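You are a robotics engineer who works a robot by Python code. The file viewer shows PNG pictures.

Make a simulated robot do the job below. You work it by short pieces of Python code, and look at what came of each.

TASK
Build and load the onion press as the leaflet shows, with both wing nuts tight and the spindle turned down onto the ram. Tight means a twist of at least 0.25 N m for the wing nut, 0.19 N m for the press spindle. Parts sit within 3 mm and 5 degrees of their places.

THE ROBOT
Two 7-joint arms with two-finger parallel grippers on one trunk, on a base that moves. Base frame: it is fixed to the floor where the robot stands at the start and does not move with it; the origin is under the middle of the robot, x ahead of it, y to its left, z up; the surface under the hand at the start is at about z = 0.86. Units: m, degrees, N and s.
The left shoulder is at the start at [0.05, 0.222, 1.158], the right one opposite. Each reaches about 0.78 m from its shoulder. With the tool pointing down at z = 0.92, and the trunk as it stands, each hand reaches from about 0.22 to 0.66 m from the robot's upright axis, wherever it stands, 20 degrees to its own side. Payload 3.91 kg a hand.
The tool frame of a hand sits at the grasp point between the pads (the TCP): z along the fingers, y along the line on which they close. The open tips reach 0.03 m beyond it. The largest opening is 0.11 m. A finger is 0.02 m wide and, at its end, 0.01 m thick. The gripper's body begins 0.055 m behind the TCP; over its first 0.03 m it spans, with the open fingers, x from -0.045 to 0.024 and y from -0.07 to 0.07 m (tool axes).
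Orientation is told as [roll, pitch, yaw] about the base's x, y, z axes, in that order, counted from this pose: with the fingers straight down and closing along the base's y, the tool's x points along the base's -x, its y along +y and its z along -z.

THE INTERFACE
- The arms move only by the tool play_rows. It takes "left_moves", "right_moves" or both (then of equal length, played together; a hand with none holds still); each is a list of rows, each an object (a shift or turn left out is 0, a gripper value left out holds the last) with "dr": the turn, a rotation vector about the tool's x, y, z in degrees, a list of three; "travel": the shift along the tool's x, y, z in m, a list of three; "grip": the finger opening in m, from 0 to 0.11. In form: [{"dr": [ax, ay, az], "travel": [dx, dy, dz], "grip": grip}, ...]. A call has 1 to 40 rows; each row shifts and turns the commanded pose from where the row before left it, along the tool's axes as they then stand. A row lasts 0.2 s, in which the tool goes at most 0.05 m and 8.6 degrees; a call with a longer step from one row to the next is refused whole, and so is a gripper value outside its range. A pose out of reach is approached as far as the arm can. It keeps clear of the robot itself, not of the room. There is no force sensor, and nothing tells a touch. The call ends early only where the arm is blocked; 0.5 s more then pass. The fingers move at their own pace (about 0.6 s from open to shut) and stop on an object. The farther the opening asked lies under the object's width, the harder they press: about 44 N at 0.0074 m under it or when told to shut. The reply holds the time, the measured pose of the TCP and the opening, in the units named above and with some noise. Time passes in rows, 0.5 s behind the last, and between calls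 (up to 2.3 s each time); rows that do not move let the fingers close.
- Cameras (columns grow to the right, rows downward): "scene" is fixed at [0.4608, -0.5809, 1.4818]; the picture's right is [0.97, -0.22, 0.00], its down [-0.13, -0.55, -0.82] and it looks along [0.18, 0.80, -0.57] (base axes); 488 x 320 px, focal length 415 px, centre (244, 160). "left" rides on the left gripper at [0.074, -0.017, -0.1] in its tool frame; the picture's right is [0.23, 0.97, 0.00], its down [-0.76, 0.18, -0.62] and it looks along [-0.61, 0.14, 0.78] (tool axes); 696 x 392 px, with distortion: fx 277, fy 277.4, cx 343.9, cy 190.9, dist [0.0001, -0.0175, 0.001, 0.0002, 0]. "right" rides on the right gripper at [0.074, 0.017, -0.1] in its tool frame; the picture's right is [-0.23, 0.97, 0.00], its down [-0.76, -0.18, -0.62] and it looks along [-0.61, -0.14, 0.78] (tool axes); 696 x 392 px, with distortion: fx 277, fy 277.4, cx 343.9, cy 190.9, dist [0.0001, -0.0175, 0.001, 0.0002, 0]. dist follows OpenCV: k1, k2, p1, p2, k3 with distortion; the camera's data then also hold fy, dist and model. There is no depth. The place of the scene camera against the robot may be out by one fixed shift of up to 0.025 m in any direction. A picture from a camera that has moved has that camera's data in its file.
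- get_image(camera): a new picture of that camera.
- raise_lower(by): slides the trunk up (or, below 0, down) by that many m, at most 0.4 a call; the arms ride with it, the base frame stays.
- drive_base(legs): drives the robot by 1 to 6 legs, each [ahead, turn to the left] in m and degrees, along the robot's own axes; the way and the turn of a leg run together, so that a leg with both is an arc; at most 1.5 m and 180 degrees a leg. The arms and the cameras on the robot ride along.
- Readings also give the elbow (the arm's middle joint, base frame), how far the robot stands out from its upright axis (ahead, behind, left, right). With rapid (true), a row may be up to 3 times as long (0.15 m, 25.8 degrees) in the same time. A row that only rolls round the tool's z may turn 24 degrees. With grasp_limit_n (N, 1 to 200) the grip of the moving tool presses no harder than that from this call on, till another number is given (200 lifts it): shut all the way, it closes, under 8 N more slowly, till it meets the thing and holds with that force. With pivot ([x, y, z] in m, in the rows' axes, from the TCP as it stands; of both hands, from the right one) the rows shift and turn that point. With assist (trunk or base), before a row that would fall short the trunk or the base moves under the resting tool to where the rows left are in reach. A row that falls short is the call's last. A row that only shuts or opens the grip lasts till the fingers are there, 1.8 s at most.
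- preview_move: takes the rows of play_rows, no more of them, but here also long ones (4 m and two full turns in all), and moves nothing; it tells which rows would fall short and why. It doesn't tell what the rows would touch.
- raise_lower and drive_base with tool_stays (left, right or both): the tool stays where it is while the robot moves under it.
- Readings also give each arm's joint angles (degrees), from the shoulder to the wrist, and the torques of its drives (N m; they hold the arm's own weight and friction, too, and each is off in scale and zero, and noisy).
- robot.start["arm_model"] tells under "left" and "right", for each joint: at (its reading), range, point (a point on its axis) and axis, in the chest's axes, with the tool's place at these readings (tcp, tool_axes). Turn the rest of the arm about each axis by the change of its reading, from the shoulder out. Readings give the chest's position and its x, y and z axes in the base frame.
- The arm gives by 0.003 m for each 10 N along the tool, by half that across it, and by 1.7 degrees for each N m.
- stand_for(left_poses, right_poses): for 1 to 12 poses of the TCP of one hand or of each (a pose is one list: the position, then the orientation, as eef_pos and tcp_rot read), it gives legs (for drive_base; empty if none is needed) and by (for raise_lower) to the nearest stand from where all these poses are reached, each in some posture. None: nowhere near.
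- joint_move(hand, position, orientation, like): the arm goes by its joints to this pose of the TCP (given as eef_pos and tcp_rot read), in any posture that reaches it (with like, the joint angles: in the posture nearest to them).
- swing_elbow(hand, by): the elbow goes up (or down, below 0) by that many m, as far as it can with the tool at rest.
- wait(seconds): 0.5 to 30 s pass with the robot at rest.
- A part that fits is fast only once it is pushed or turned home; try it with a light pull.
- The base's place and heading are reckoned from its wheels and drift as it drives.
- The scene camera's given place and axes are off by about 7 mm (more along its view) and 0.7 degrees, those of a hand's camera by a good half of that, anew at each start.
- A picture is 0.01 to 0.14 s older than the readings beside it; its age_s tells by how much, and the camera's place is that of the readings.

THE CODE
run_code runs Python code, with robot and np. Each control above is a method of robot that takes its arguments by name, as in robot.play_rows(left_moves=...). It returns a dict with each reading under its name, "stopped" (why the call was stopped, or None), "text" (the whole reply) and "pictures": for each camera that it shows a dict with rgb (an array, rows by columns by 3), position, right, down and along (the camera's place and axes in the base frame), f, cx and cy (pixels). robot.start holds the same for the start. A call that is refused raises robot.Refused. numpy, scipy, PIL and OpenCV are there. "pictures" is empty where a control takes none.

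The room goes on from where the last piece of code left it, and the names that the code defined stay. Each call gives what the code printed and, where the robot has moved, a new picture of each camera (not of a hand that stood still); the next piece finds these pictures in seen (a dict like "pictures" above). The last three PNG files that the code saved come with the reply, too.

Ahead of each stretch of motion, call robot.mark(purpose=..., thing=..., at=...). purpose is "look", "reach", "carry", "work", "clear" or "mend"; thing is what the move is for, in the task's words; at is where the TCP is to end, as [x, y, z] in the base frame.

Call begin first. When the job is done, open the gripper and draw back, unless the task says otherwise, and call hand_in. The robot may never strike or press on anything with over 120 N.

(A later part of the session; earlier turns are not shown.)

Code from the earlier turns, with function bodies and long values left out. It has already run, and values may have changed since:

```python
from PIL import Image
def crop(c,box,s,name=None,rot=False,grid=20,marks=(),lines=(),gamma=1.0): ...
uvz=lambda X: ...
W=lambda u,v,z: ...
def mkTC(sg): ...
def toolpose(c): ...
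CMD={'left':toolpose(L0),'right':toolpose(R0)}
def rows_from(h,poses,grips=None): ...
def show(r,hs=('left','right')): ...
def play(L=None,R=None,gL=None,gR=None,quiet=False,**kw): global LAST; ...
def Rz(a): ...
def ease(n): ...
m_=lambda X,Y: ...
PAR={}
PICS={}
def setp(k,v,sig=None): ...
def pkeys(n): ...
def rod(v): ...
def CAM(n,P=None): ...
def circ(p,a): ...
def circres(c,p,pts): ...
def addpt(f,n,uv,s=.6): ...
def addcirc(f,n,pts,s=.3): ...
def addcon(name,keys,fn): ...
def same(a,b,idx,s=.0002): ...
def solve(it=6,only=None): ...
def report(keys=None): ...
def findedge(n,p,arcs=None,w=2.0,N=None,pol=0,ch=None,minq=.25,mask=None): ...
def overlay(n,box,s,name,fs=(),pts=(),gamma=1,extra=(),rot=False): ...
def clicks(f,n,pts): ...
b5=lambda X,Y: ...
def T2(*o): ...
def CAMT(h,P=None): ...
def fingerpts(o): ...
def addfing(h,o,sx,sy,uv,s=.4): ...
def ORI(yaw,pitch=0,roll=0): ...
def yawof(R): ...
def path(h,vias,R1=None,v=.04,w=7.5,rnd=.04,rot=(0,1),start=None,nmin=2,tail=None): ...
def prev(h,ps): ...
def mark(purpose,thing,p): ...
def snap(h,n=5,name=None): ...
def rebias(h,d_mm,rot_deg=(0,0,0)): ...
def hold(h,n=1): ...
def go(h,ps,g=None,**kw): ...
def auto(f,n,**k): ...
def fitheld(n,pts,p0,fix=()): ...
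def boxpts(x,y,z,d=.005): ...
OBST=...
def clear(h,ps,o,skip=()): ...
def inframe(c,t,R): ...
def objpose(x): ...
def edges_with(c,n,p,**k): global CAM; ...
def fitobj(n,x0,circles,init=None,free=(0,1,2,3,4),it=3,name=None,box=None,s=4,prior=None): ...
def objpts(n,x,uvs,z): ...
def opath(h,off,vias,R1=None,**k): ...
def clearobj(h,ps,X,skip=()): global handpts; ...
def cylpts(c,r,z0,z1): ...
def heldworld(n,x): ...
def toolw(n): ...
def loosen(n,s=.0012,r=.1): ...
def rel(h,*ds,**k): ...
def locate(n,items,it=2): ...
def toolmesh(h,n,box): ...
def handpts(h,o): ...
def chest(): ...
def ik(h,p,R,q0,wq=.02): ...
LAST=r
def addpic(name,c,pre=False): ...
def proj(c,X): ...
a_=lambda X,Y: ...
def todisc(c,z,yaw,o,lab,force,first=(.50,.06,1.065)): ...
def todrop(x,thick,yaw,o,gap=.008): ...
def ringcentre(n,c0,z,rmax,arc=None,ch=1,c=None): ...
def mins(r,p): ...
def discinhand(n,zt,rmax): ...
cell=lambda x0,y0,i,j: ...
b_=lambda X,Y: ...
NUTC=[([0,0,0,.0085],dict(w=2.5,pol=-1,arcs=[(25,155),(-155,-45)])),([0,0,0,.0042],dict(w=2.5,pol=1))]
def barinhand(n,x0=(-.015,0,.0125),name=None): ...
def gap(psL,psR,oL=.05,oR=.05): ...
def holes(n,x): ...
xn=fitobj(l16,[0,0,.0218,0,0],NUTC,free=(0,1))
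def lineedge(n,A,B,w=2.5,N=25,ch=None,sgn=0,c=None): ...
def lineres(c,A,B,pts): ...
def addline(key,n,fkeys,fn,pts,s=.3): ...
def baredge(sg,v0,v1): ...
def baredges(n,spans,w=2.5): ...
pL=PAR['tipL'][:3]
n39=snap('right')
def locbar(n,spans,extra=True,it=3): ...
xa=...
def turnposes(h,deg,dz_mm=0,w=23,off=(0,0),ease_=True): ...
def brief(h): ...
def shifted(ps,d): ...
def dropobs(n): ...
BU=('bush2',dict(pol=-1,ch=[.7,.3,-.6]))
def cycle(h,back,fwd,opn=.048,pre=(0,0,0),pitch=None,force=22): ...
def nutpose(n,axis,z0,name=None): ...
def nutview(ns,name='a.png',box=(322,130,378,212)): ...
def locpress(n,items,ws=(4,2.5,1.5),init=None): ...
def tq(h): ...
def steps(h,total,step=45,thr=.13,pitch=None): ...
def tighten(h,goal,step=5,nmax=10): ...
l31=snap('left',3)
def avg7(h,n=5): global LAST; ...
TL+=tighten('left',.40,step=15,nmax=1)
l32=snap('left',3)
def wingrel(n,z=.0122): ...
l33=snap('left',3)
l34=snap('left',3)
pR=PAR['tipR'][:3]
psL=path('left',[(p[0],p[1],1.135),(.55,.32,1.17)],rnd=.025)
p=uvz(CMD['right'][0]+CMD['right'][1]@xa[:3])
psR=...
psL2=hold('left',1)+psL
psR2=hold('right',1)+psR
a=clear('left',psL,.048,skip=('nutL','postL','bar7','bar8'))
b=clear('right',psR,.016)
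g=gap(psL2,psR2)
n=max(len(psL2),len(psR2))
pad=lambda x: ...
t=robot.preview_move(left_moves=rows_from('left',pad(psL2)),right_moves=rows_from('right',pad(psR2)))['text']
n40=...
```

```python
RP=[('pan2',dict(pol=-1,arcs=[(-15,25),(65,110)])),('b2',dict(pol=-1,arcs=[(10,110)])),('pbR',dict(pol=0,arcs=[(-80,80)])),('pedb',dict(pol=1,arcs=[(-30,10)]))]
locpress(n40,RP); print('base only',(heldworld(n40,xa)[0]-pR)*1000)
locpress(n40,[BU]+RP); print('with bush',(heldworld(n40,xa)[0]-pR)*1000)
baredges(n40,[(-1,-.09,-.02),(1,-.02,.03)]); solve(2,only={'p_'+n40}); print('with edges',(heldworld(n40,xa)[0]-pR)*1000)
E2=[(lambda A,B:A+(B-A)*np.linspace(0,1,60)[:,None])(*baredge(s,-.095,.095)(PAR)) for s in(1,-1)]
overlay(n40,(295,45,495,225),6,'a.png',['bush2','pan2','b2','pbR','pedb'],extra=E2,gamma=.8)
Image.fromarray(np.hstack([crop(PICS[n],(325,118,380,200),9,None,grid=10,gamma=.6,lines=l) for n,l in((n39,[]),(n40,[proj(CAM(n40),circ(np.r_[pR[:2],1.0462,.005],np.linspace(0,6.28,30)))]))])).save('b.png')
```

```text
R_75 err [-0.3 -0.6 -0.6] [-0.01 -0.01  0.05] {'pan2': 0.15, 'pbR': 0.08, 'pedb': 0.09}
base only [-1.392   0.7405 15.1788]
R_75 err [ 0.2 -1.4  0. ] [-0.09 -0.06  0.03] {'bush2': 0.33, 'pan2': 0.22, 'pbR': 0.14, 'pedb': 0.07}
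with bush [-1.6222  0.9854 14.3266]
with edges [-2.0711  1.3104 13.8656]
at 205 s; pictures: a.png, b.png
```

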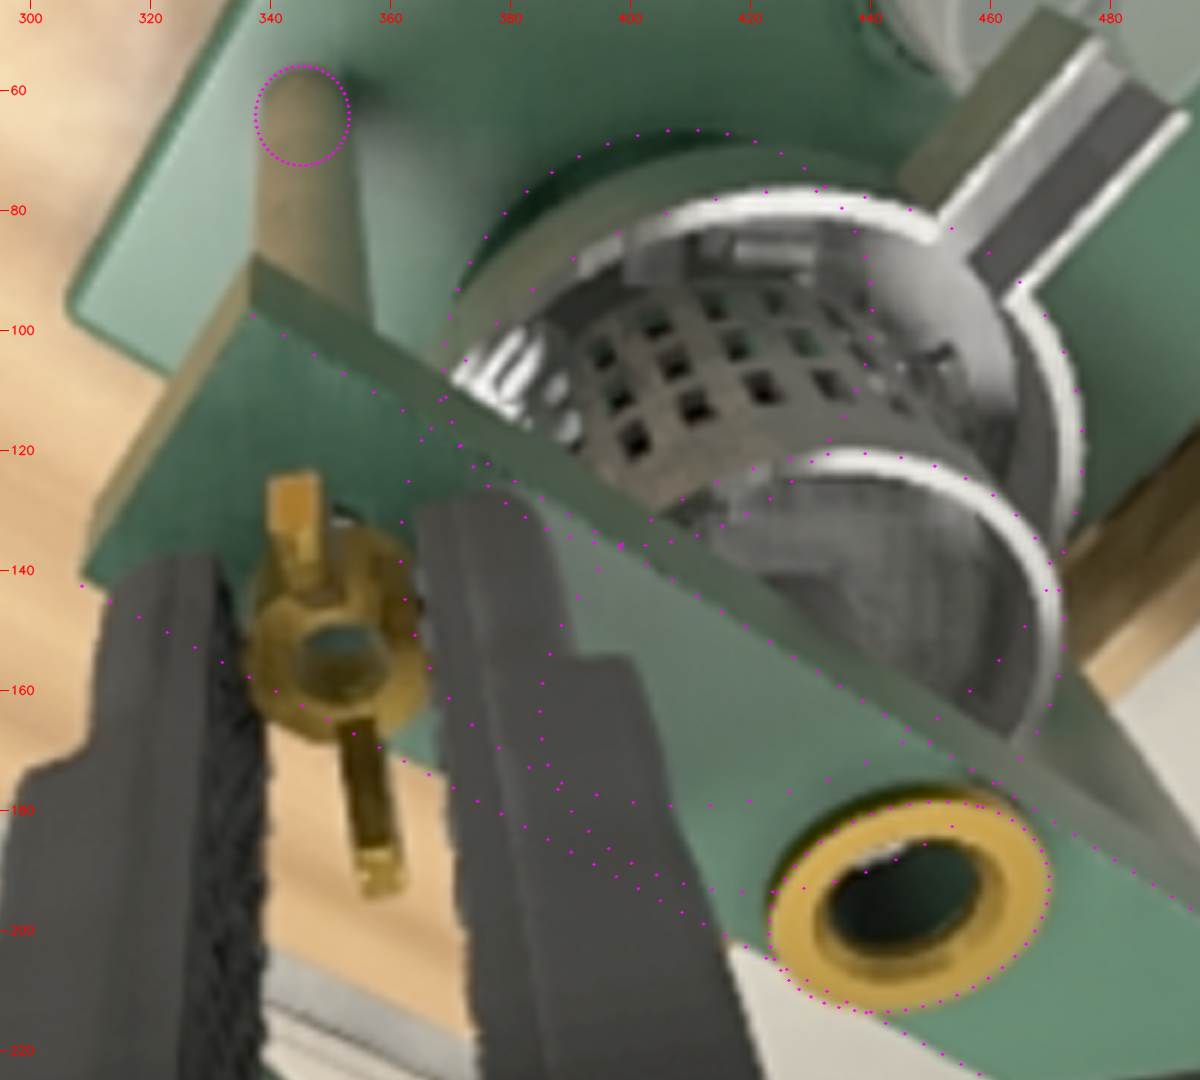

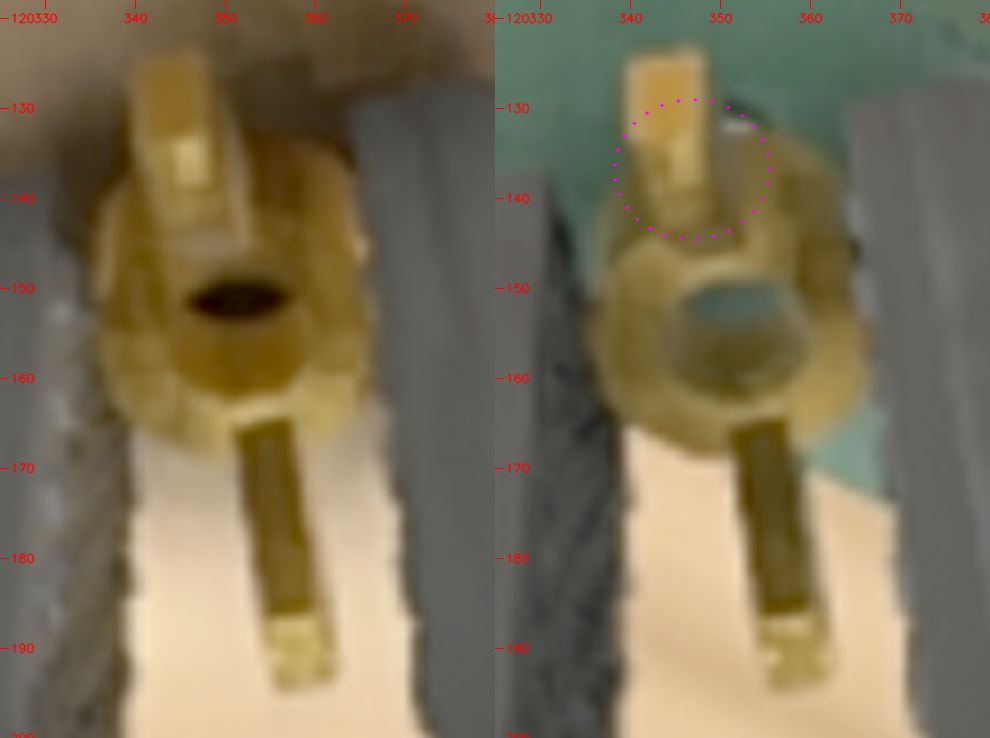

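```python
import inspect
n=snap('right'); print(n)
Image.fromarray(np.clip(PICS[n]['rgb'],0,255).astype(np.uint8)).resize((1392,784),Image.LANCZOS).save('a.png')
nutview([n],'b.png',box=(310,110,390,210))
print('xa',xa, 'pR',pR, 'BU',BU, 'RP',[(f.__name__ if hasattr(f,'__name__') else f,k) for f,k in RP])
print(NUTC)
print(uvz(CMD['right'][0]),yawof(CMD['right'][1]))
```

```text
R_77 tool uvz [ 564.3   -2.7 1091.4] rpy [ 0.   -0.03 45.86] minus cmd [-0.9  1.4  0.6] [ 0.02 -0.02 -0.14]
R_77
xa [ 0.0004 -0.0001  0.0218  0.      0.    ] pR [ 0.5649 -0.0044  1.0546] BU ('bush2', {'pol': -1, 'ch': [0.7, 0.3, -0.6]}) RP [('pan2', {'pol': -1, 'arcs': [(-15, 25), (65, 110)]}), ('b2', {'pol': -1, 'arcs': [(10, 110)]}), ('pbR', {'pol': 0, 'arcs': [(-80, 80)]}), ('pedb', {'pol': 1, 'arcs': [(-30, 10)]})]
[([0, 0, 0, 0.0085], {'w': 2.5, 'pol': -1, 'arcs': [(25, 155), (-155, -45)]}), ([0, 0, 0, 0.0042], {'w': 2.5, 'pol': 1})]
[ 0.5651 -0.0041  1.0909] 45.99999999999998
at 205 s; pictures: a.png, b.png
```

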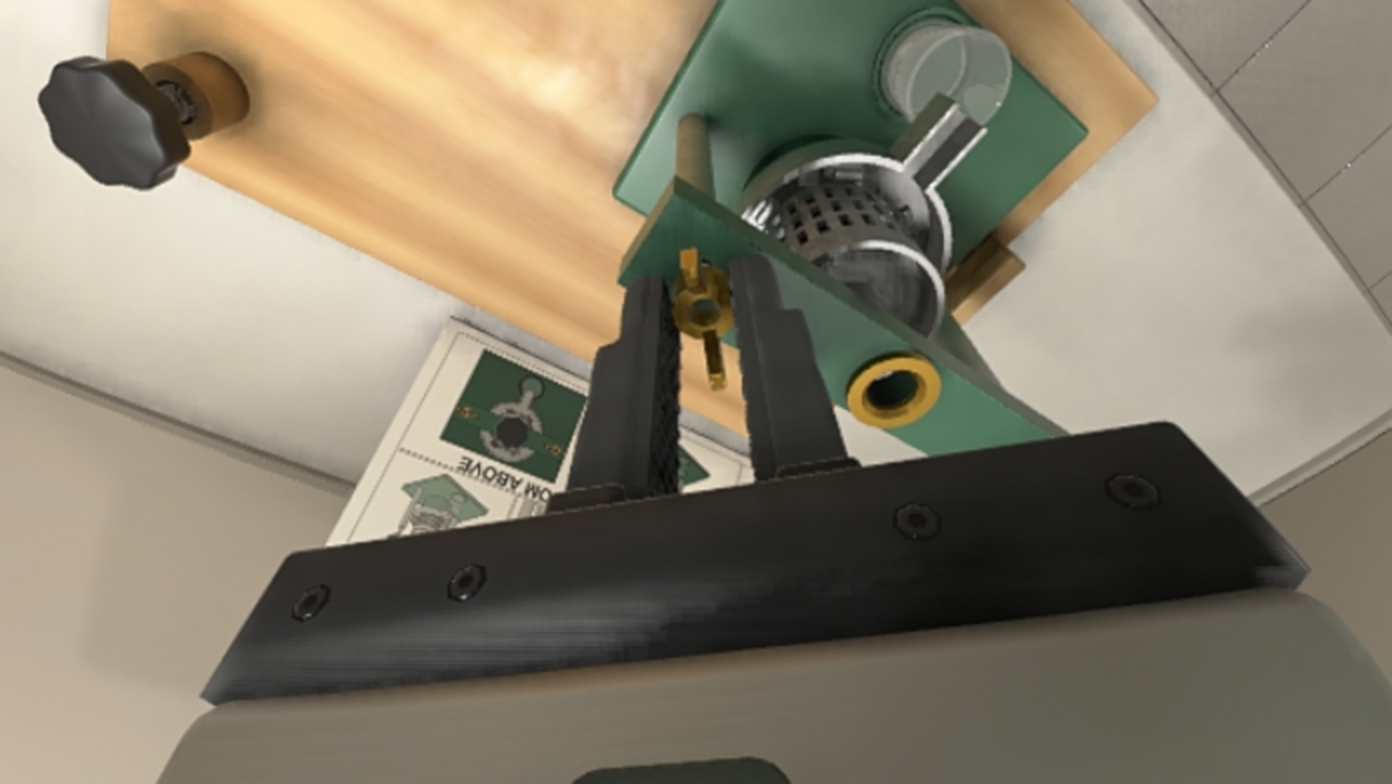

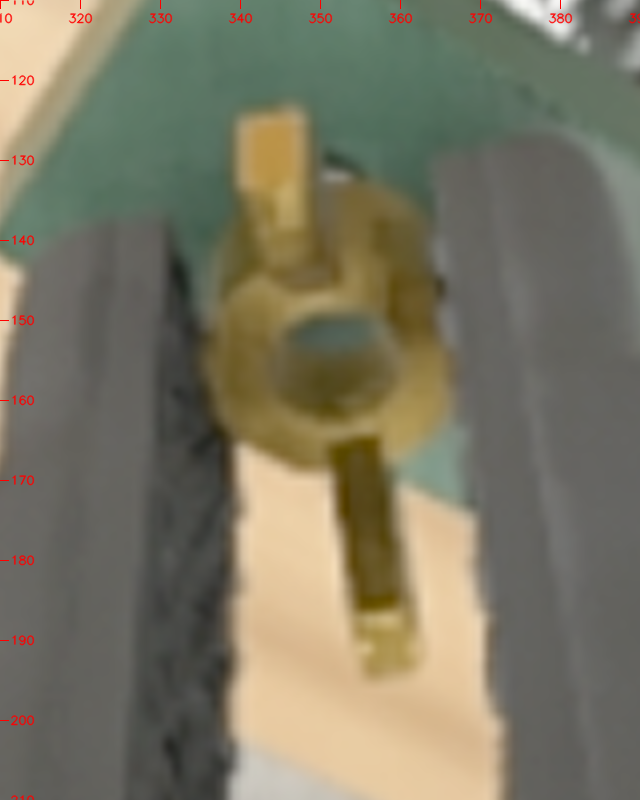

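```python
for items in (RP,[BU]+RP):
    locpress(n,items)
    c,R=heldworld(n,xa); print('nut-pR',np.round((c-pR)*1000,2))
xx=fitobj(n,xa,NUTC,free=(0,1,2))
```

```text
R_77 err [-0.3 -0.6 -0.5] [-0.01 -0.01  0.06] {'pan2': 0.13, 'pbR': 0.08, 'pedb': 0.04}
nut-pR [-1.34  0.69 15.13]
R_77 err [ 0.2 -1.4 -0. ] [-0.09 -0.06  0.02] {'bush2': 0.29, 'pan2': 0.17, 'pbR': 0.14, 'pedb': 0.07}
nut-pR [-1.62  0.97 14.34]
in hand mm [-1.72 -0.38 24.9 ] tilt deg [0. 0.] n [22, 22] med 0.23
at 205 s; pictures: none, as the robot has not moved
```

```python
mark('carry','wing nut',(0.5665,-0.0049,1.085))
go('right',rel('right',(1.45,-0.8,-3.5),nmin=3)+[]); 
n=snap('right')
for items in (RP,[BU]+RP):
    locpress(n,items)
    c,R=heldworld(n,xa); print('nut-pR',np.round((c-pR)*1000,2))
xx=fitobj(n,xa,NUTC,free=(0,1))
nutview(['R_77',n],'b.png',box=(310,110,390,210))
brief('right')
```

```text
t 206.0 stopped None chest [0.1148, 0.0141, 1.1692]
  right uvz [ 0.5665 -0.0043  1.0879] cmd [ 0.5666 -0.0049  1.0874] rot [0.0, 0.1, 61.7] cmd [ 0.  0. 62.] open 0.0158 
    q [102.5, 5.2, -86.4, 75.5, -79.0, 97.7, -157.0] tau [11.97, 0.22, 6.16, -1.75, -0.24, -0.55, -0.04]
R_78 tool uvz [ 565.3   -3.9 1087.1] rpy [-0.05  0.09 45.83] minus cmd [-1.3  0.9 -0.3] [-0.1   0.03 -0.17]
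R_78 err [-0.1 -0.4  0.1] [-0.06  0.01  0.03] {'pan2': 0.13, 'pbR': 0.05, 'pedb': 0.11}
nut-pR [ 0.06 -0.04 10.5 ]
R_78 err [ 0.3 -0.9  0.3] [-0.12 -0.03 -0.02] {'bush2': 0.11, 'pan2': 0.09, 'pbR': 0.11, 'pedb': 0.1}
nut-pR [-0.2   0.2  10.08]
in hand mm [ 0.4  -0.13 21.8 ] tilt deg [0. 0.] n [21, 23] med 0.38
t 206.0 z 1087.9 cmd 1087.4 uv [-0.1  0.6] yaw 45.7 lag -0.3 j7 -157.0 tau [11.97, 0.22, 6.16, -1.75, -0.24, -0.55, -0.04] open 0.0158 None
at 206 s; pictures: scene, right, b.png
```

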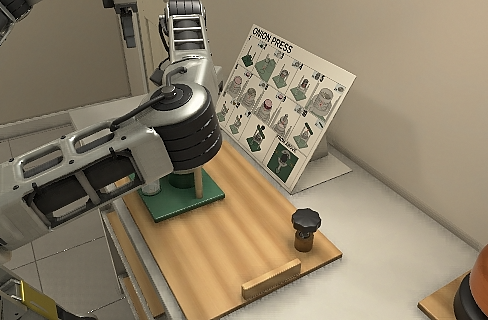

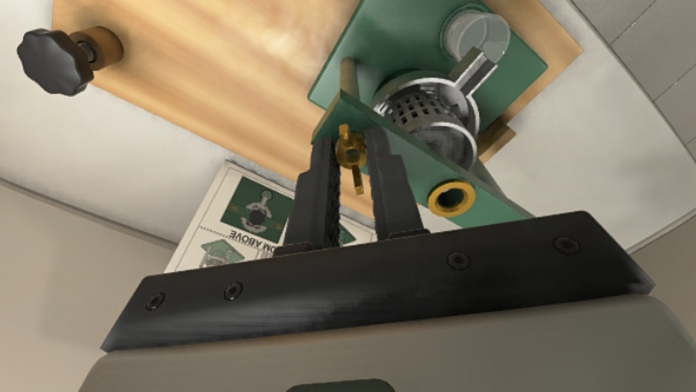

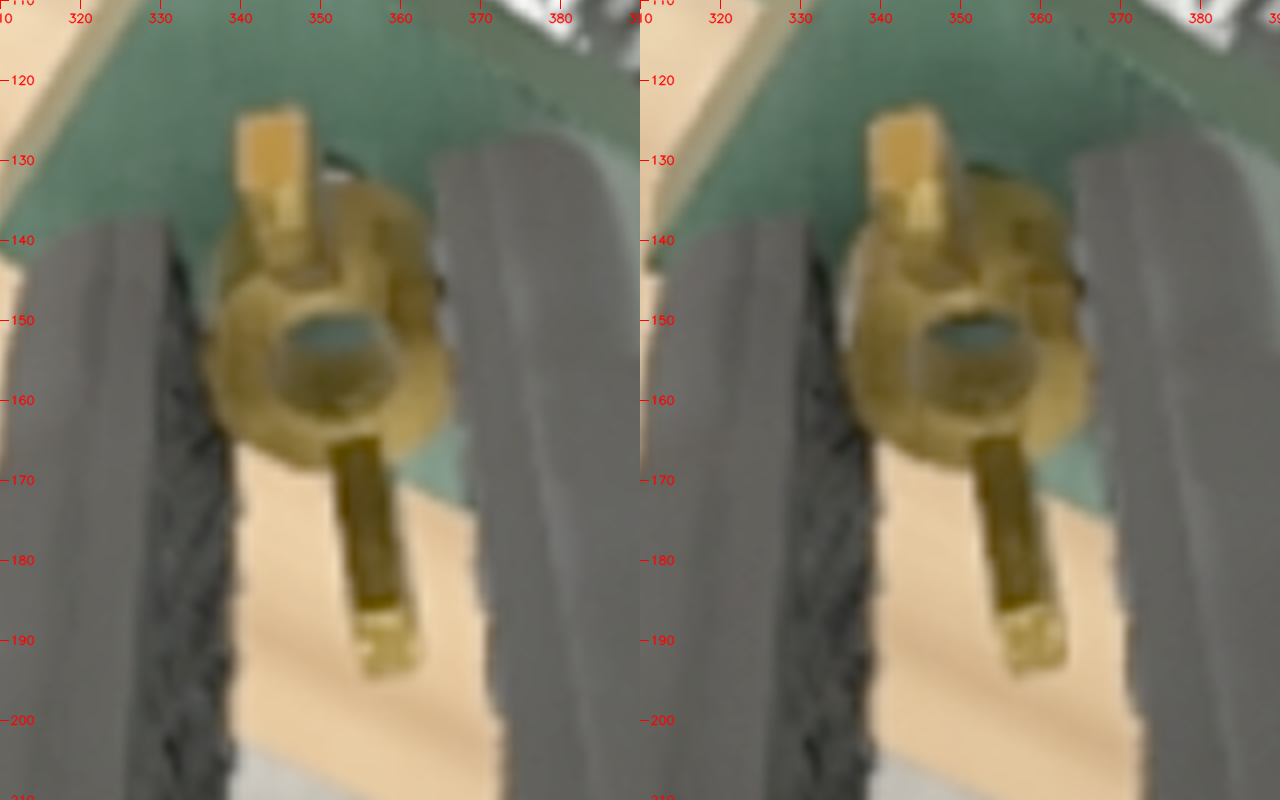

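```python
go('right',rel('right',(0,0,-3.6),nmin=3)); 
n=snap('right')
for items in (RP,[BU]+RP):
    locpress(n,items)
    c,R=heldworld(n,xa); print('nut-pR',np.round((c-pR)*1000,2))
xx=fitobj(n,xa,NUTC,free=(0,1))
nutview(['R_78',n],'b.png',box=(310,110,390,210))
brief('right')
```

```text
t 206.8 stopped None chest [0.1143, 0.014, 1.1685]
  right uvz [ 0.5644 -0.005   1.0869] cmd [ 0.5666 -0.0049  1.0838] rot [-0.1, 0.1, 61.7] cmd [ 0.  0. 62.] open 0.0158 
    q [102.4, 5.2, -86.5, 75.5, -79.1, 97.6, -157.0] tau [8.72, 0.66, 4.69, -0.52, -0.28, -0.81, 0.01]
R_79 tool uvz [ 565.1   -4.2 1086.7] rpy [-0.17  0.14 45.86] minus cmd [-1.5  0.6  2.9] [-0.22 -0.02 -0.14]
R_79 err [ 0.2 -0.3 -0.3] [-0.02 -0.02  0.05] {'pan2': 0.19, 'pbR': 0.13, 'pedb': 0.11}
nut-pR [-0.42 -0.37 10.45]
R_79 err [ 0.4 -1.   0.6] [-0.08 -0.05  0.05] {'bush2': 0.14, 'pan2': 0.28, 'pbR': 0.19, 'pedb': 0.11}
nut-pR [-0.41 -0.14  9.27]
in hand mm [ 0.53 -0.04 21.8 ] tilt deg [0. 0.] n [23, 19] med 0.28
t 206.8 z 1086.9 cmd 1083.8 uv [-2.2 -0.1] yaw 45.7 lag -0.3 j7 -157.0 tau [8.72, 0.66, 4.69, -0.52, -0.28, -0.81, 0.01] open 0.0158 None
at 207 s; pictures: scene, b.png
```

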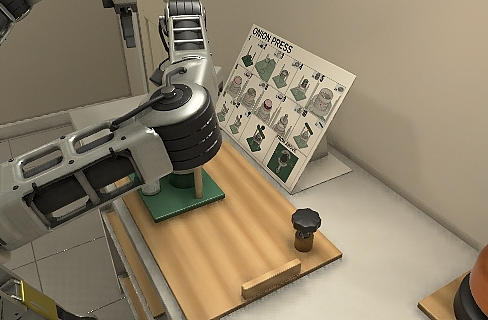

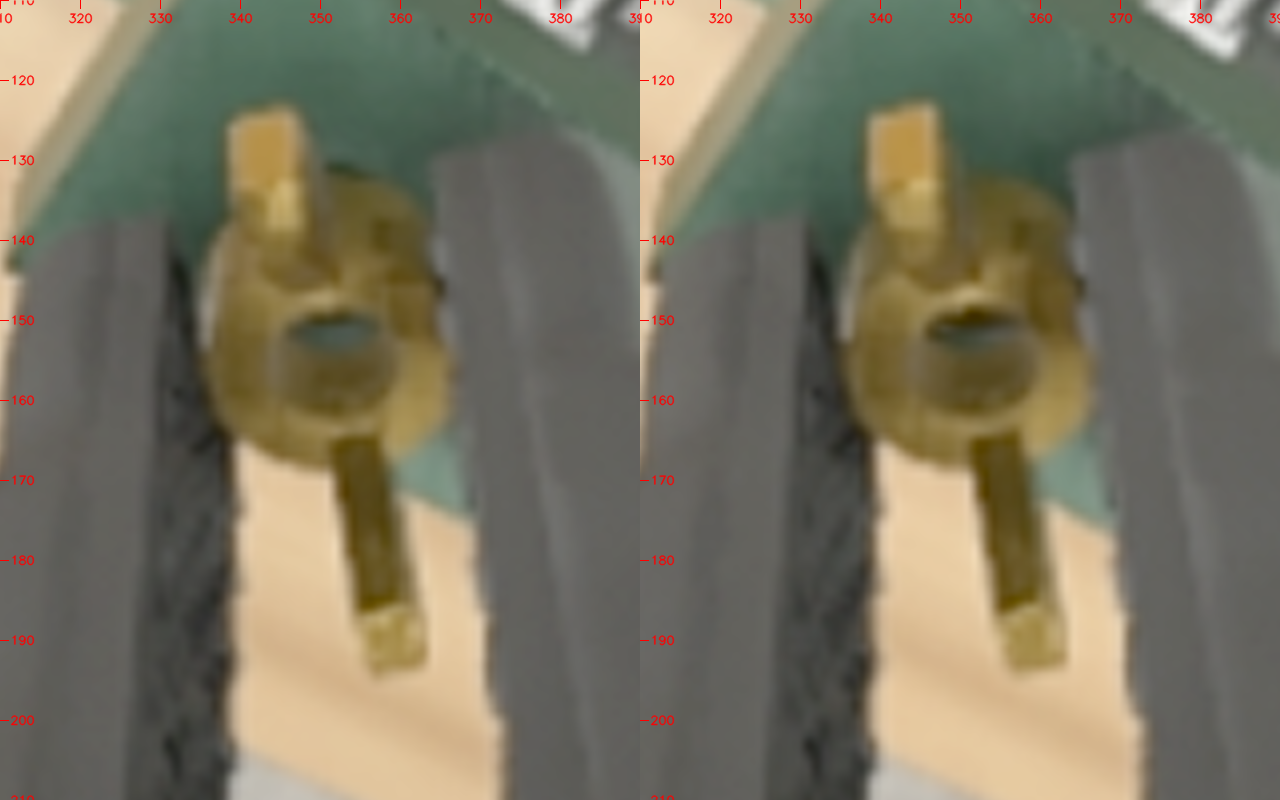

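```python
print(list(PICS.keys()))
nl=snap('left',n=8)
Image.fromarray(np.clip(PICS[nl]['rgb'],0,255).astype(np.uint8)).resize((1392,784),Image.LANCZOS).save('a.png')
print(proj(CAM(nl),pR[None]), proj(CAM(nl),pL[None]))
for k in PICS:
    if PICS[k]['cam']!='scene':
        try:
            p,R=toolpose(PICS[k]); print(k,PICS[k]['cam'],np.round(uvz(p)*1000,1),round(yawof(R),1))
        except Exception as e: print(k,e)
```

```text
['S0', 'L0', 'R0', 'L1', 'L2', 'R2', 'R_1', 'R_2', 'R_3', 'R_4', 'R_5', 'R_6', 'R_7', 'S_8', 'L_9', 'R_10', 'R_11', 'R_12', 'S_13', 'L_14', 'R_15', 'L_16', 'L_17', 'L_18', 'L_19', 'L_20', 'L_21', 'R_22', 'R_23', 'R_24', 'R_25', 'R_26', 'R_27', 'R_28', 'R_29', 'R_30', 'R_31', 'R_32', 'R_33', 'R_34', 'R_35', 'R_36', 'R_37', 'R_38', 'L_39', 'R_40', 'L_41', 'L_42', 'L_43', 'L_44', 'R_45', 'L_46', 'R_47', 'R_48', 'L_49', 'R_50', 'R_51', 'S_52', 'R_53', 'L_54', 'R_55', 'L_56', 'R_57', 'L_58', 'L_59', 'L_60', 'L_61', 'L_62', 'L_63', 'L_64', 'S_65', 'L_66', 'L_67', 'L_68', 'L_69', 'L_70', 'S_71', 'L_72', 'L_73', 'L_74', 'R_75', 'L_76', 'R_77', 'R_78', 'R_79']
L_80 tool uvz [ 548.2  319.6 1168.9] rpy [ -0.09   0.05 169.9 ] minus cmd [-1.8 -0.4 -1.1] [ 0.08 -0.07 -0.1 ]
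[[720.9695 112.7707]] [[565.2495  94.9609]]
L0 left [ 510.3  224.7 1212.6] -16.0
R0 right [ 371.5 -155.5 1216.6] -16.0
L1 left [ 509.1  224.5 1213.2] -91.3
L2 left [ 556.9  318.9 1213.4] -77.6
R2 right [ 512.6  -84.6 1217. ] -2.4
R_1 right [ 540.6 -236.1 1000.5] -50.1
R_2 right [ 541.1 -231.8  935.2] -50.0
R_3 right [481.4  73.7 962.8] -49.9
R_4 right [480.2  74.5 950.8] -50.0
R_5 right [ 535.3   71.  1031.1] -40.1
R_6 right [ 682.4 -113.   975.4] -29.9
R_7 right [ 683.  -114.2  918.3] -29.7
L_9 left [ 556.9  318.8 1213.4] -77.7
R_10 right [520.4  92.9 997.6] 65.0
R_11 right [519.4  94.9 978.2] 64.9
R_12 right [519.3  94.9 978.1] 64.8
L_14 left [ 556.7  318.9 1213.5] -77.6
R_15 right [ 546.1 -161.1  955.2] 0.0
L_16 left [ 619.5  189.4 1178.6] -75.2
L_17 left [672.8  12.6 999.7] -75.1
L_18 left [674.1  13.2 944.5] -75.2
L_19 left [ 564.4   72.4 1024.9] -75.2
L_20 left [ 565.9   74.2 1013.4] -75.3
L_21 left [ 665.7  225.1 1114. ] -80.0
R_22 right [ 544.8 -158.5  905.3] 0.0
R_23 right [ 544.8 -158.5  905.3] 0.0
R_24 right [ 567.1   75.4 1045.7] 0.0
R_25 right [ 567.    73.9 1036.2] 0.1
R_26 right [ 566.8   73.8 1036. ] 0.1
R_27 right [466.1 -80.7 907.8] 0.0
R_28 right [ 565.1   73.8 1046.5] 0.1
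R_29 right [ 564.5   73.2 1035.3] 0.1
R_30 right [564.2  71.8 993.7] 0.0
R_31 right [564.9  74.  993.3] 0.1
R_32 right [545.6 -81.5 906. ] 15.1
R_33 right [ 564.3   75.  1045.4] 0.2
R_34 right [ 564.8   73.1 1035.6] 0.3
R_35 right [ 564.4   74.9 1002.1] 0.2
R_36 right [ 464.6 -234.1  909.2] -0.2
R_37 right [ 564.2   74.9 1034.7] -0.2
R_38 right [ 564.4   74.8 1034.7] -0.2
L_39 left [669.3 153.3 922.6] -80.1
R_40 right [ 588.8 -140.6  964.5] -89.8
L_41 left [669.3 153.4 922.6] -80.1
L_42 left [ 565.   73. 1061.] -80.0
L_43 left [ 565.7   74.1 1035.9] -80.1
L_44 left [677.6  82.4 905.6] -47.4
R_45 right [ 592.8 -144.5  908.6] -89.9
L_46 left [677.3  81.  905.5] -46.9
R_47 right [ 593.  -143.9  908.9] -89.4
R_48 right [ 564.    88.2 1097.5] -89.4
L_49 left [ 599.6  350.8 1107.4] 24.9
R_50 right [ 564.7   88.6 1085.6] -89.9
R_51 right [ 564.7   88.9 1065.5] -89.9
R_53 right [ 564.7   88.8 1065.5] -89.9
L_54 left [ 562.7  152.5 1089.8] 102.8
R_55 right [ 463.9 -171.   906.4] 9.0
L_56 left [ 563.5  150.9 1087.6] 102.8
R_57 right [ 463.9 -171.   906.8] 9.0
L_58 left [ 564.3  150.7 1085.8] 102.7
L_59 left [ 564.9  151.5 1085.4] -46.7
L_60 left [ 564.2  151.2 1085.5] 149.9
L_61 left [ 564.3  151.3 1085.6] 149.9
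L_62 left [ 563.7  151.5 1084.4] 143.9
L_63 left [ 564.2  151.1 1083. ] 144.0
L_64 left [ 563.8  151.5 1081.8] 143.7
L_66 left [ 563.9  151.6 1081. ] 143.8
L_67 left [ 563.8  152.1 1079.6] 143.8
L_68 left [ 564.1  150.  1078.4] -81.1
L_69 left [ 565.   150.4 1079.6] -110.8
L_70 left [ 563.1  151.5 1078.6] -140.6
L_72 left [ 565.   151.7 1078.4] -155.8
L_73 left [ 565.3  152.4 1078.2] -179.9
L_74 left [ 564.4  149.8 1079.2] 170.7
R_75 right [ 564.3   -2.7 1091.4] 45.9
L_76 left [ 549.1  320.1 1168. ] 170.0
R_77 right [ 564.3   -2.7 1091.4] 45.9
R_78 right [ 565.3   -3.9 1087.1] 45.8
R_79 right [ 565.1   -4.2 1086.7] 45.9
L_80 left [ 548.2  319.6 1168.9] 169.9
at 207 s; pictures: a.png
```

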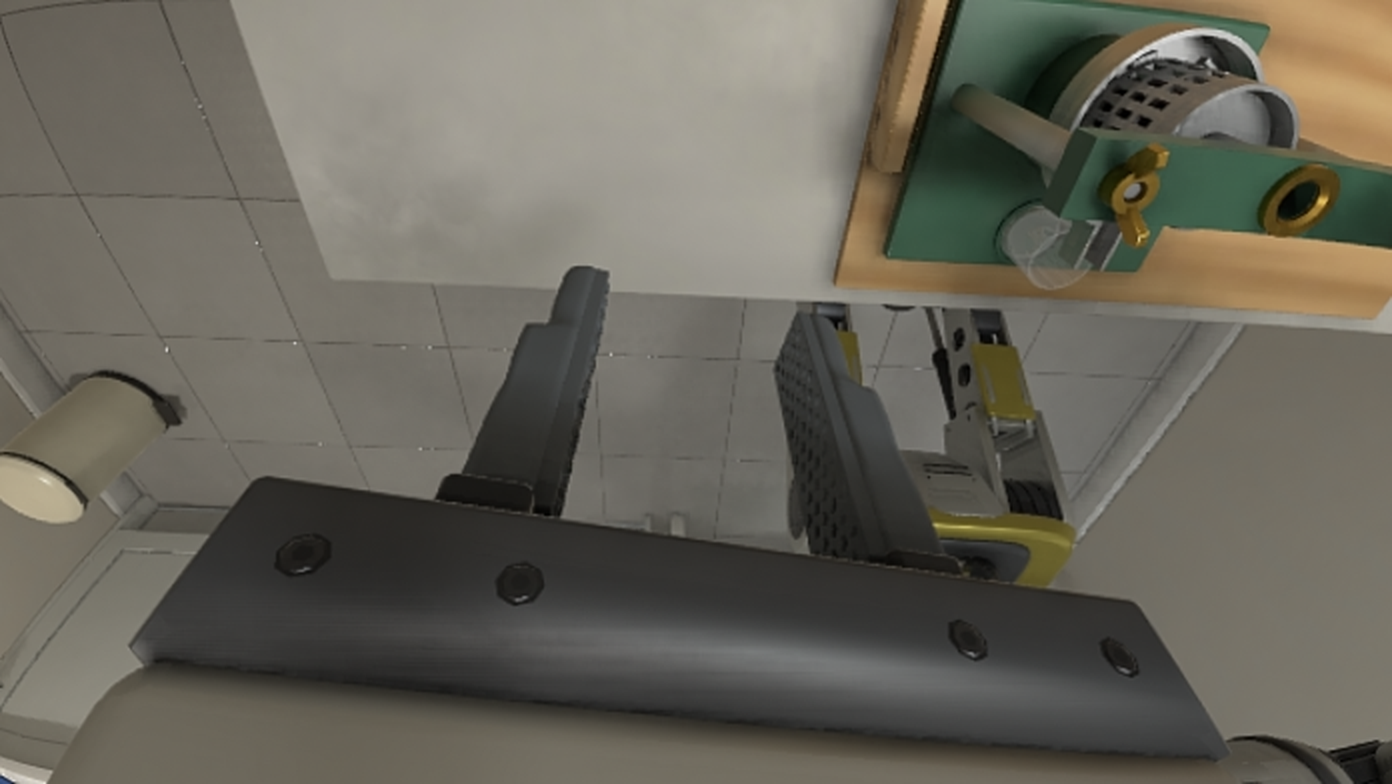

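```python
a=np.linspace(0,2*np.pi,48,endpoint=False)
def nv(n,p,box,x,show=True):
    c=CAM(n); ct=inframe(CAMT(PICS[n]['cam']),*objpose(x))
    L=[proj(c,circ(np.r_[p,.004],a)),proj(c,circ(np.r_[p[:2],1.0462,.0055],a)),proj(ct,circ(np.array([0,0,0,.0042]),a))] if show else []
    return crop(PICS[n],box,12,None,grid=10,gamma=.6,lines=L)
bl=(328,125,368,180); br=(331,120,371,175)
top=np.hstack([crop(PICS[k],(322,135,362,190),10,None,grid=10,gamma=.6) for k in('L_54','L_56','L_58','L_59')])
bot=np.hstack([crop(PICS[k],br,10,None,grid=10,gamma=.6) for k in('R_75','R_77','R_78','R_79')])
Image.fromarray(np.vstack([top,bot])).save('a.png')
Image.fromarray(np.hstack([nv(k,pR,br,xa) for k in('R_77','R_78','R_79')])).save('b.png')
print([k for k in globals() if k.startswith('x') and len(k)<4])
```

```text
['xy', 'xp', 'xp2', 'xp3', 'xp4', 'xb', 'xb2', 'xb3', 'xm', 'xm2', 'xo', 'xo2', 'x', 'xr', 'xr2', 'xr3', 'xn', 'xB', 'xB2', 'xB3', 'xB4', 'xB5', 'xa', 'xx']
at 207 s; pictures: a.png, b.png
```

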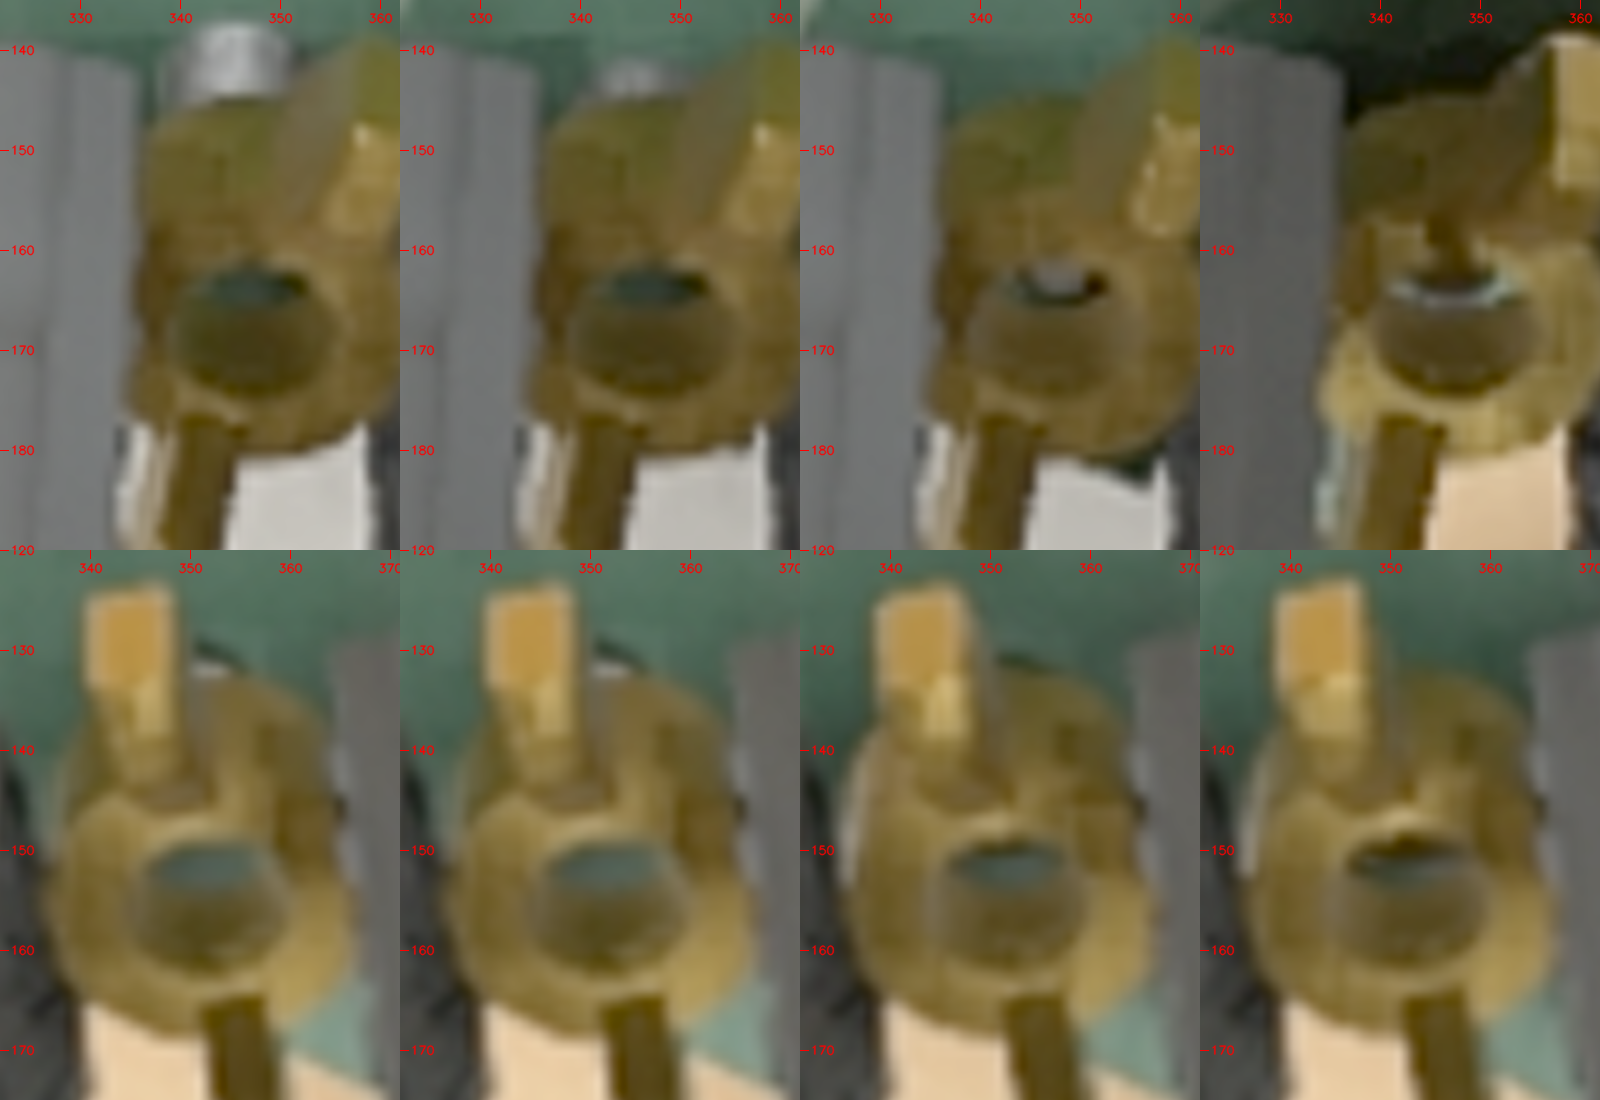

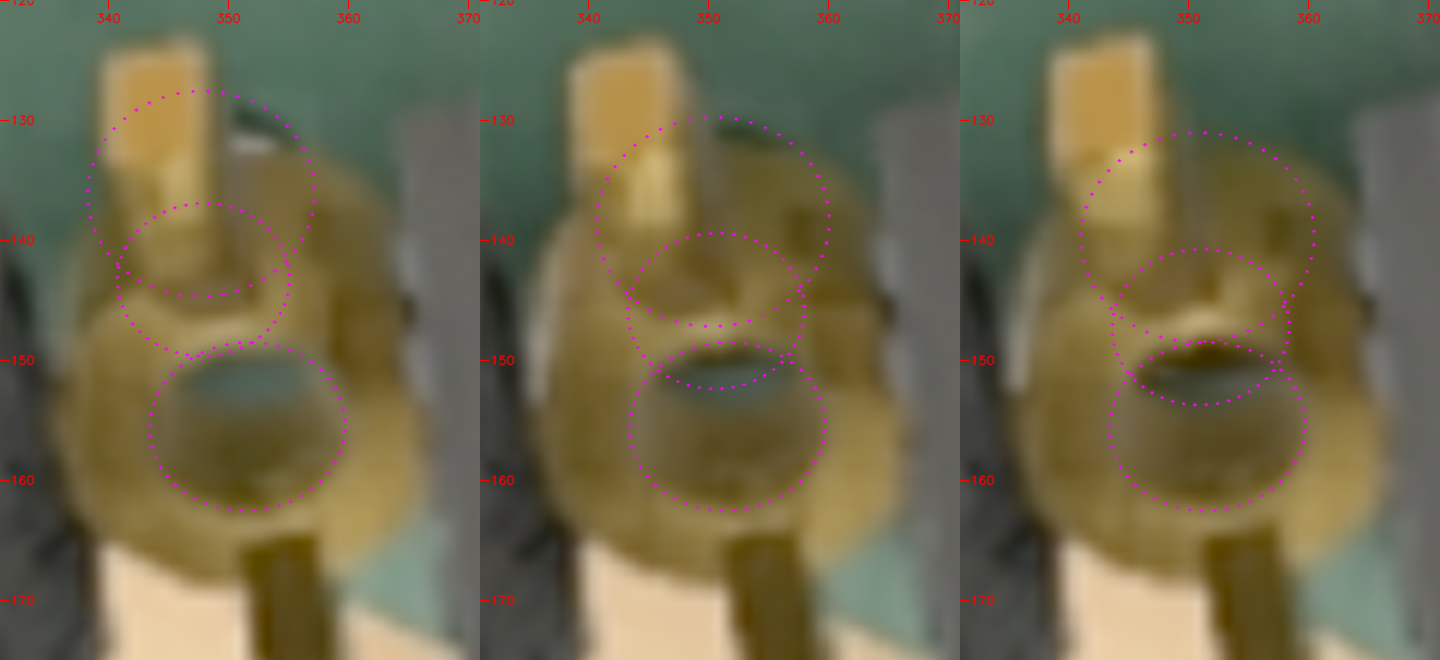

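```python
print('xn',xn)
mark('work','wing nut',(0.5666,-0.0049,1.084))
go('right',turnposes('right',150,-0.3,off=(0.0003,0)),quiet=True); brief('right')
n=snap('right')
xx=fitobj(n,xa,NUTC,free=(0,1))
nutview(['R_79',n],'b.png',box=(320,115,385,200))
```

```text
xn [-0.0001 -0.0001  0.0218  0.      0.    ]
t 208.8 z 1086.4 cmd 1084.1 uv [-1.6  0.8] yaw -103.8 lag 0.2 j7 -9.7 tau [10.47, 0.59, 4.75, -2.33, 0.01, -0.28, 0.06] open 0.0158 None
R_81 tool uvz [ 564.3   -5.2 1085.5] rpy [  -0.07    0.31 -103.68] minus cmd [-2.   0.1  1.5] [ 0.32 -0.01  0.32]
in hand mm [ 0.52  0.05 21.8 ] tilt deg [0. 0.] n [17, 17] med 0.12
at 209 s; pictures: scene, right, b.png
```

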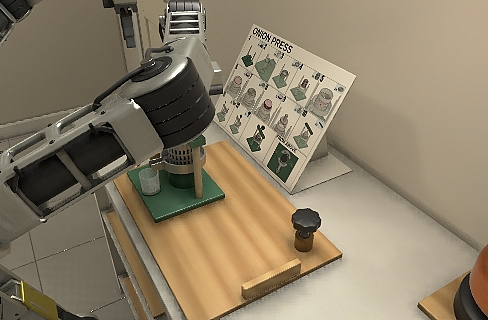

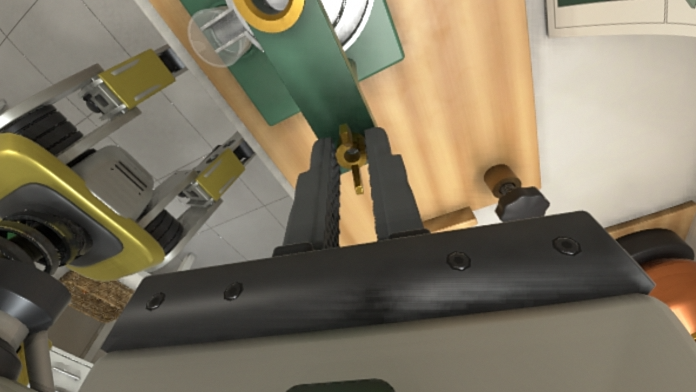

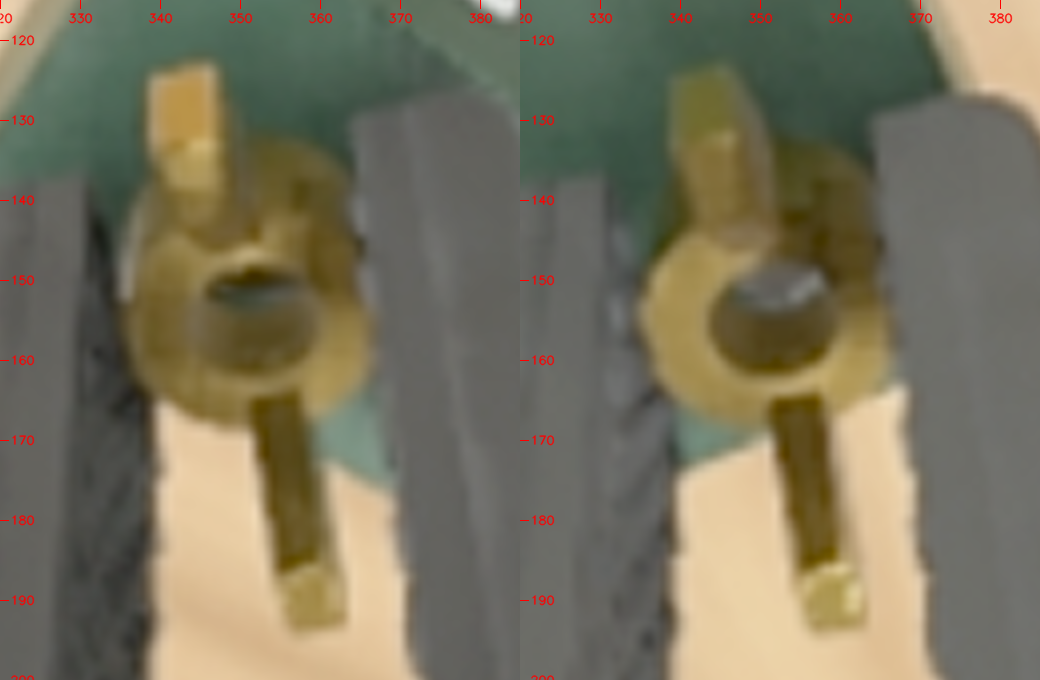

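```python
go('right',shifted(turnposes('right',168,0.5,off=(0.0004,0)),(-0.7,0,0)),quiet=True); brief('right')
n1=snap('right')
go('right',rel('right',(0,0,3.4),nmin=2),quiet=True); brief('right')
n2=snap('right')
nutview(['R_81',n1,n2],'b.png',box=(320,115,385,200))
```

```text
t 210.9 z 1085.2 cmd 1083.6 uv [-0.5 -0.1] yaw 88.0 lag 0.0 j7 150.0 tau [9.41, 1.08, 4.22, -2.95, 0.23, -0.72, 0.03] open 0.0158 None
R_82 tool uvz [ 564.3   -3.9 1085.8] rpy [-0.18  0.25 88.03] minus cmd [-1.4  0.6  2.3] [-0.25 -0.18  0.03]
t 211.4 z 1085.2 cmd 1087.0 uv [-0.5 -0.1] yaw 88.0 lag 0.0 j7 150.1 tau [11.81, 2.42, 5.94, -3.88, 0.27, -0.31, 0.03] open 0.0158 None
R_83 tool uvz [ 564.3   -3.9 1085.9] rpy [-0.14  0.29 87.99] minus cmd [-1.4  0.6 -1.1] [-0.29 -0.12 -0.01]
at 211 s; pictures: scene, right, b.png
```

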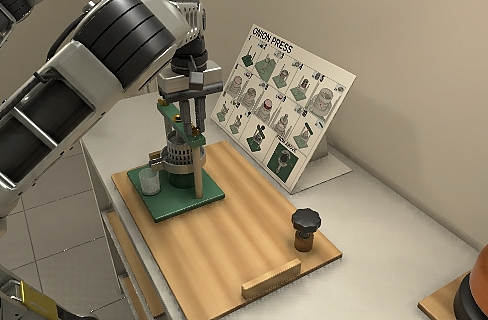

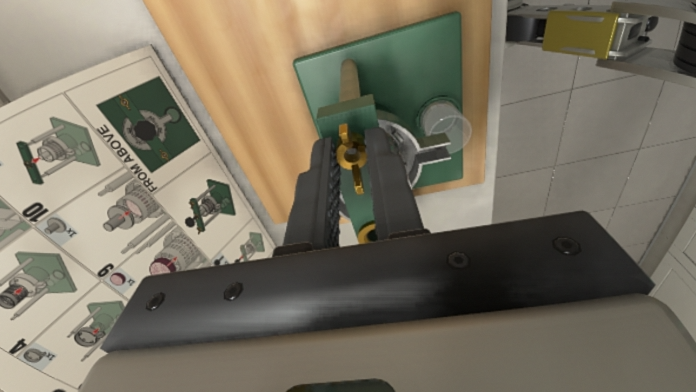

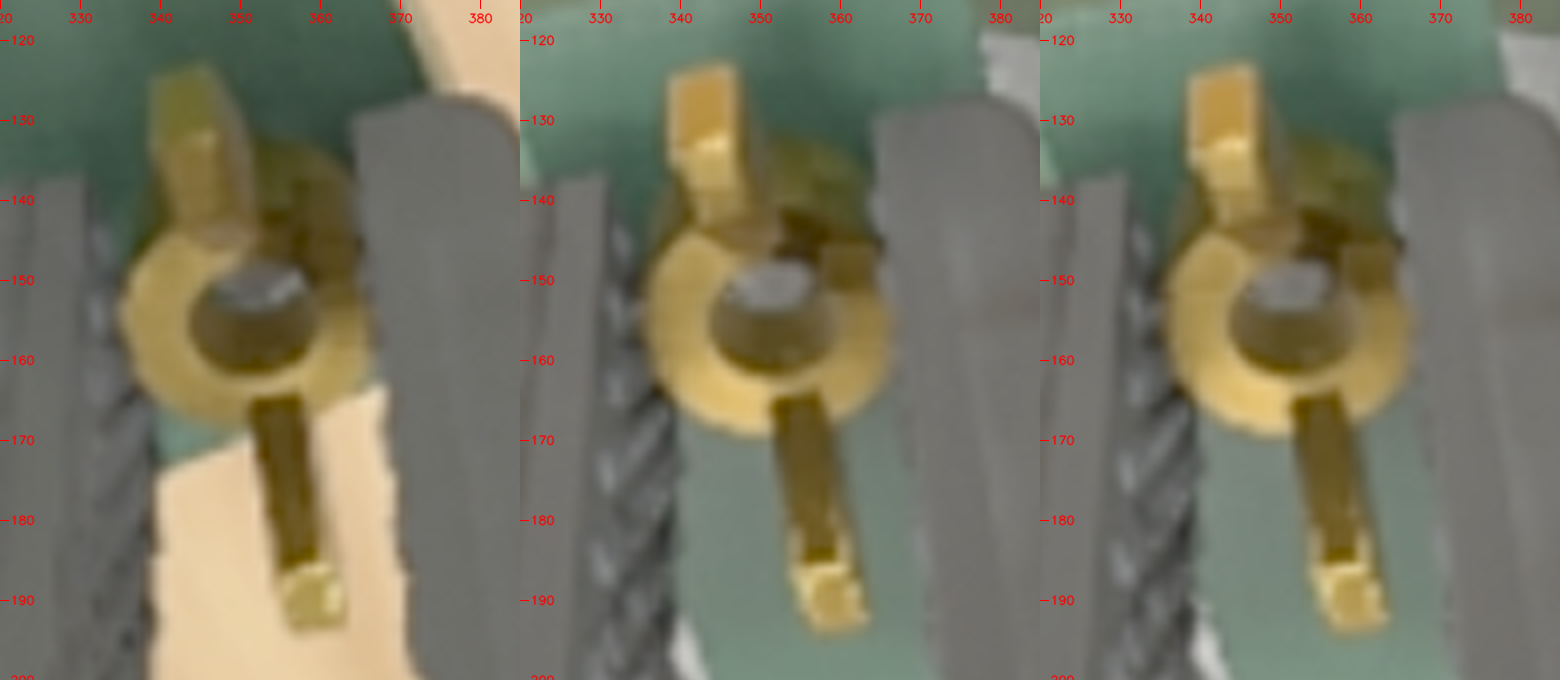

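```python
print([j['range'] for j in (robot.start['arm_model']['right']['joints'] if 'joints' in robot.start['arm_model']['right'] else [])] or robot.start['arm_model']['right'])
cycle('right',200,207,pre=(-0.3,-0.3,-1.7))
n1=snap('right')
nutview([n1],'b.png',box=(320,115,385,200))
```

```text
{'at': [117.42, 18.02, -78.73, 83.4, -64.67, 111.13, -107.16], 'range': [[-66.0, 170.0], [-23.0, 147.0], [-147.0, 147.0], [2.0, 144.0], [-164.0, 164.0], [-115.0, 115.0], [-172.0, 172.0]], 'point': [[0.05, -0.1578, 0.0], [0.05, -0.2222, 0.0], [0.1254, -0.2499, 0.0391], [0.3048, -0.2956, 0.1366], [0.3465, -0.2218, 0.1779], [0.4004, -0.0474, 0.2486], [0.4004, -0.0473, 0.1936]], 'axis': [[0.0, -1.0, 0.0], [0.4604, 0.0, -0.8877], [0.8441, -0.3093, 0.4379], [-0.5052, -0.1858, 0.8427], [0.2751, 0.8909, 0.3614], [-0.9555, 0.2951, -0.0001], [0.0004, 0.0008, -1.0]], 'slides': [False, False, False, False, False, False, False], 'tcp': [0.4005, -0.0472, 0.0586], 'tool_axes': [[-1.0, 0.0, -0.0004], [0.0, 1.0, 0.0008], [0.0004, 0.0008, -1.0]]}
t 218.1 z 1083.5 cmd 1084.5 uv [ 0.6 -0.6] yaw 80.8 lag -0.2 j7 156.2 tau [10.55, 1.38, 5.25, -3.67, 0.54, -0.55, 0.02] open 0.0149 None
R_84 tool uvz [ 565.1   -5.  1083.8] rpy [-0.07  0.28 80.93] minus cmd [-0.3 -0.1 -0.8] [-0.29 -0.03 -0.07]
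at 218 s; pictures: scene, right, b.png
```

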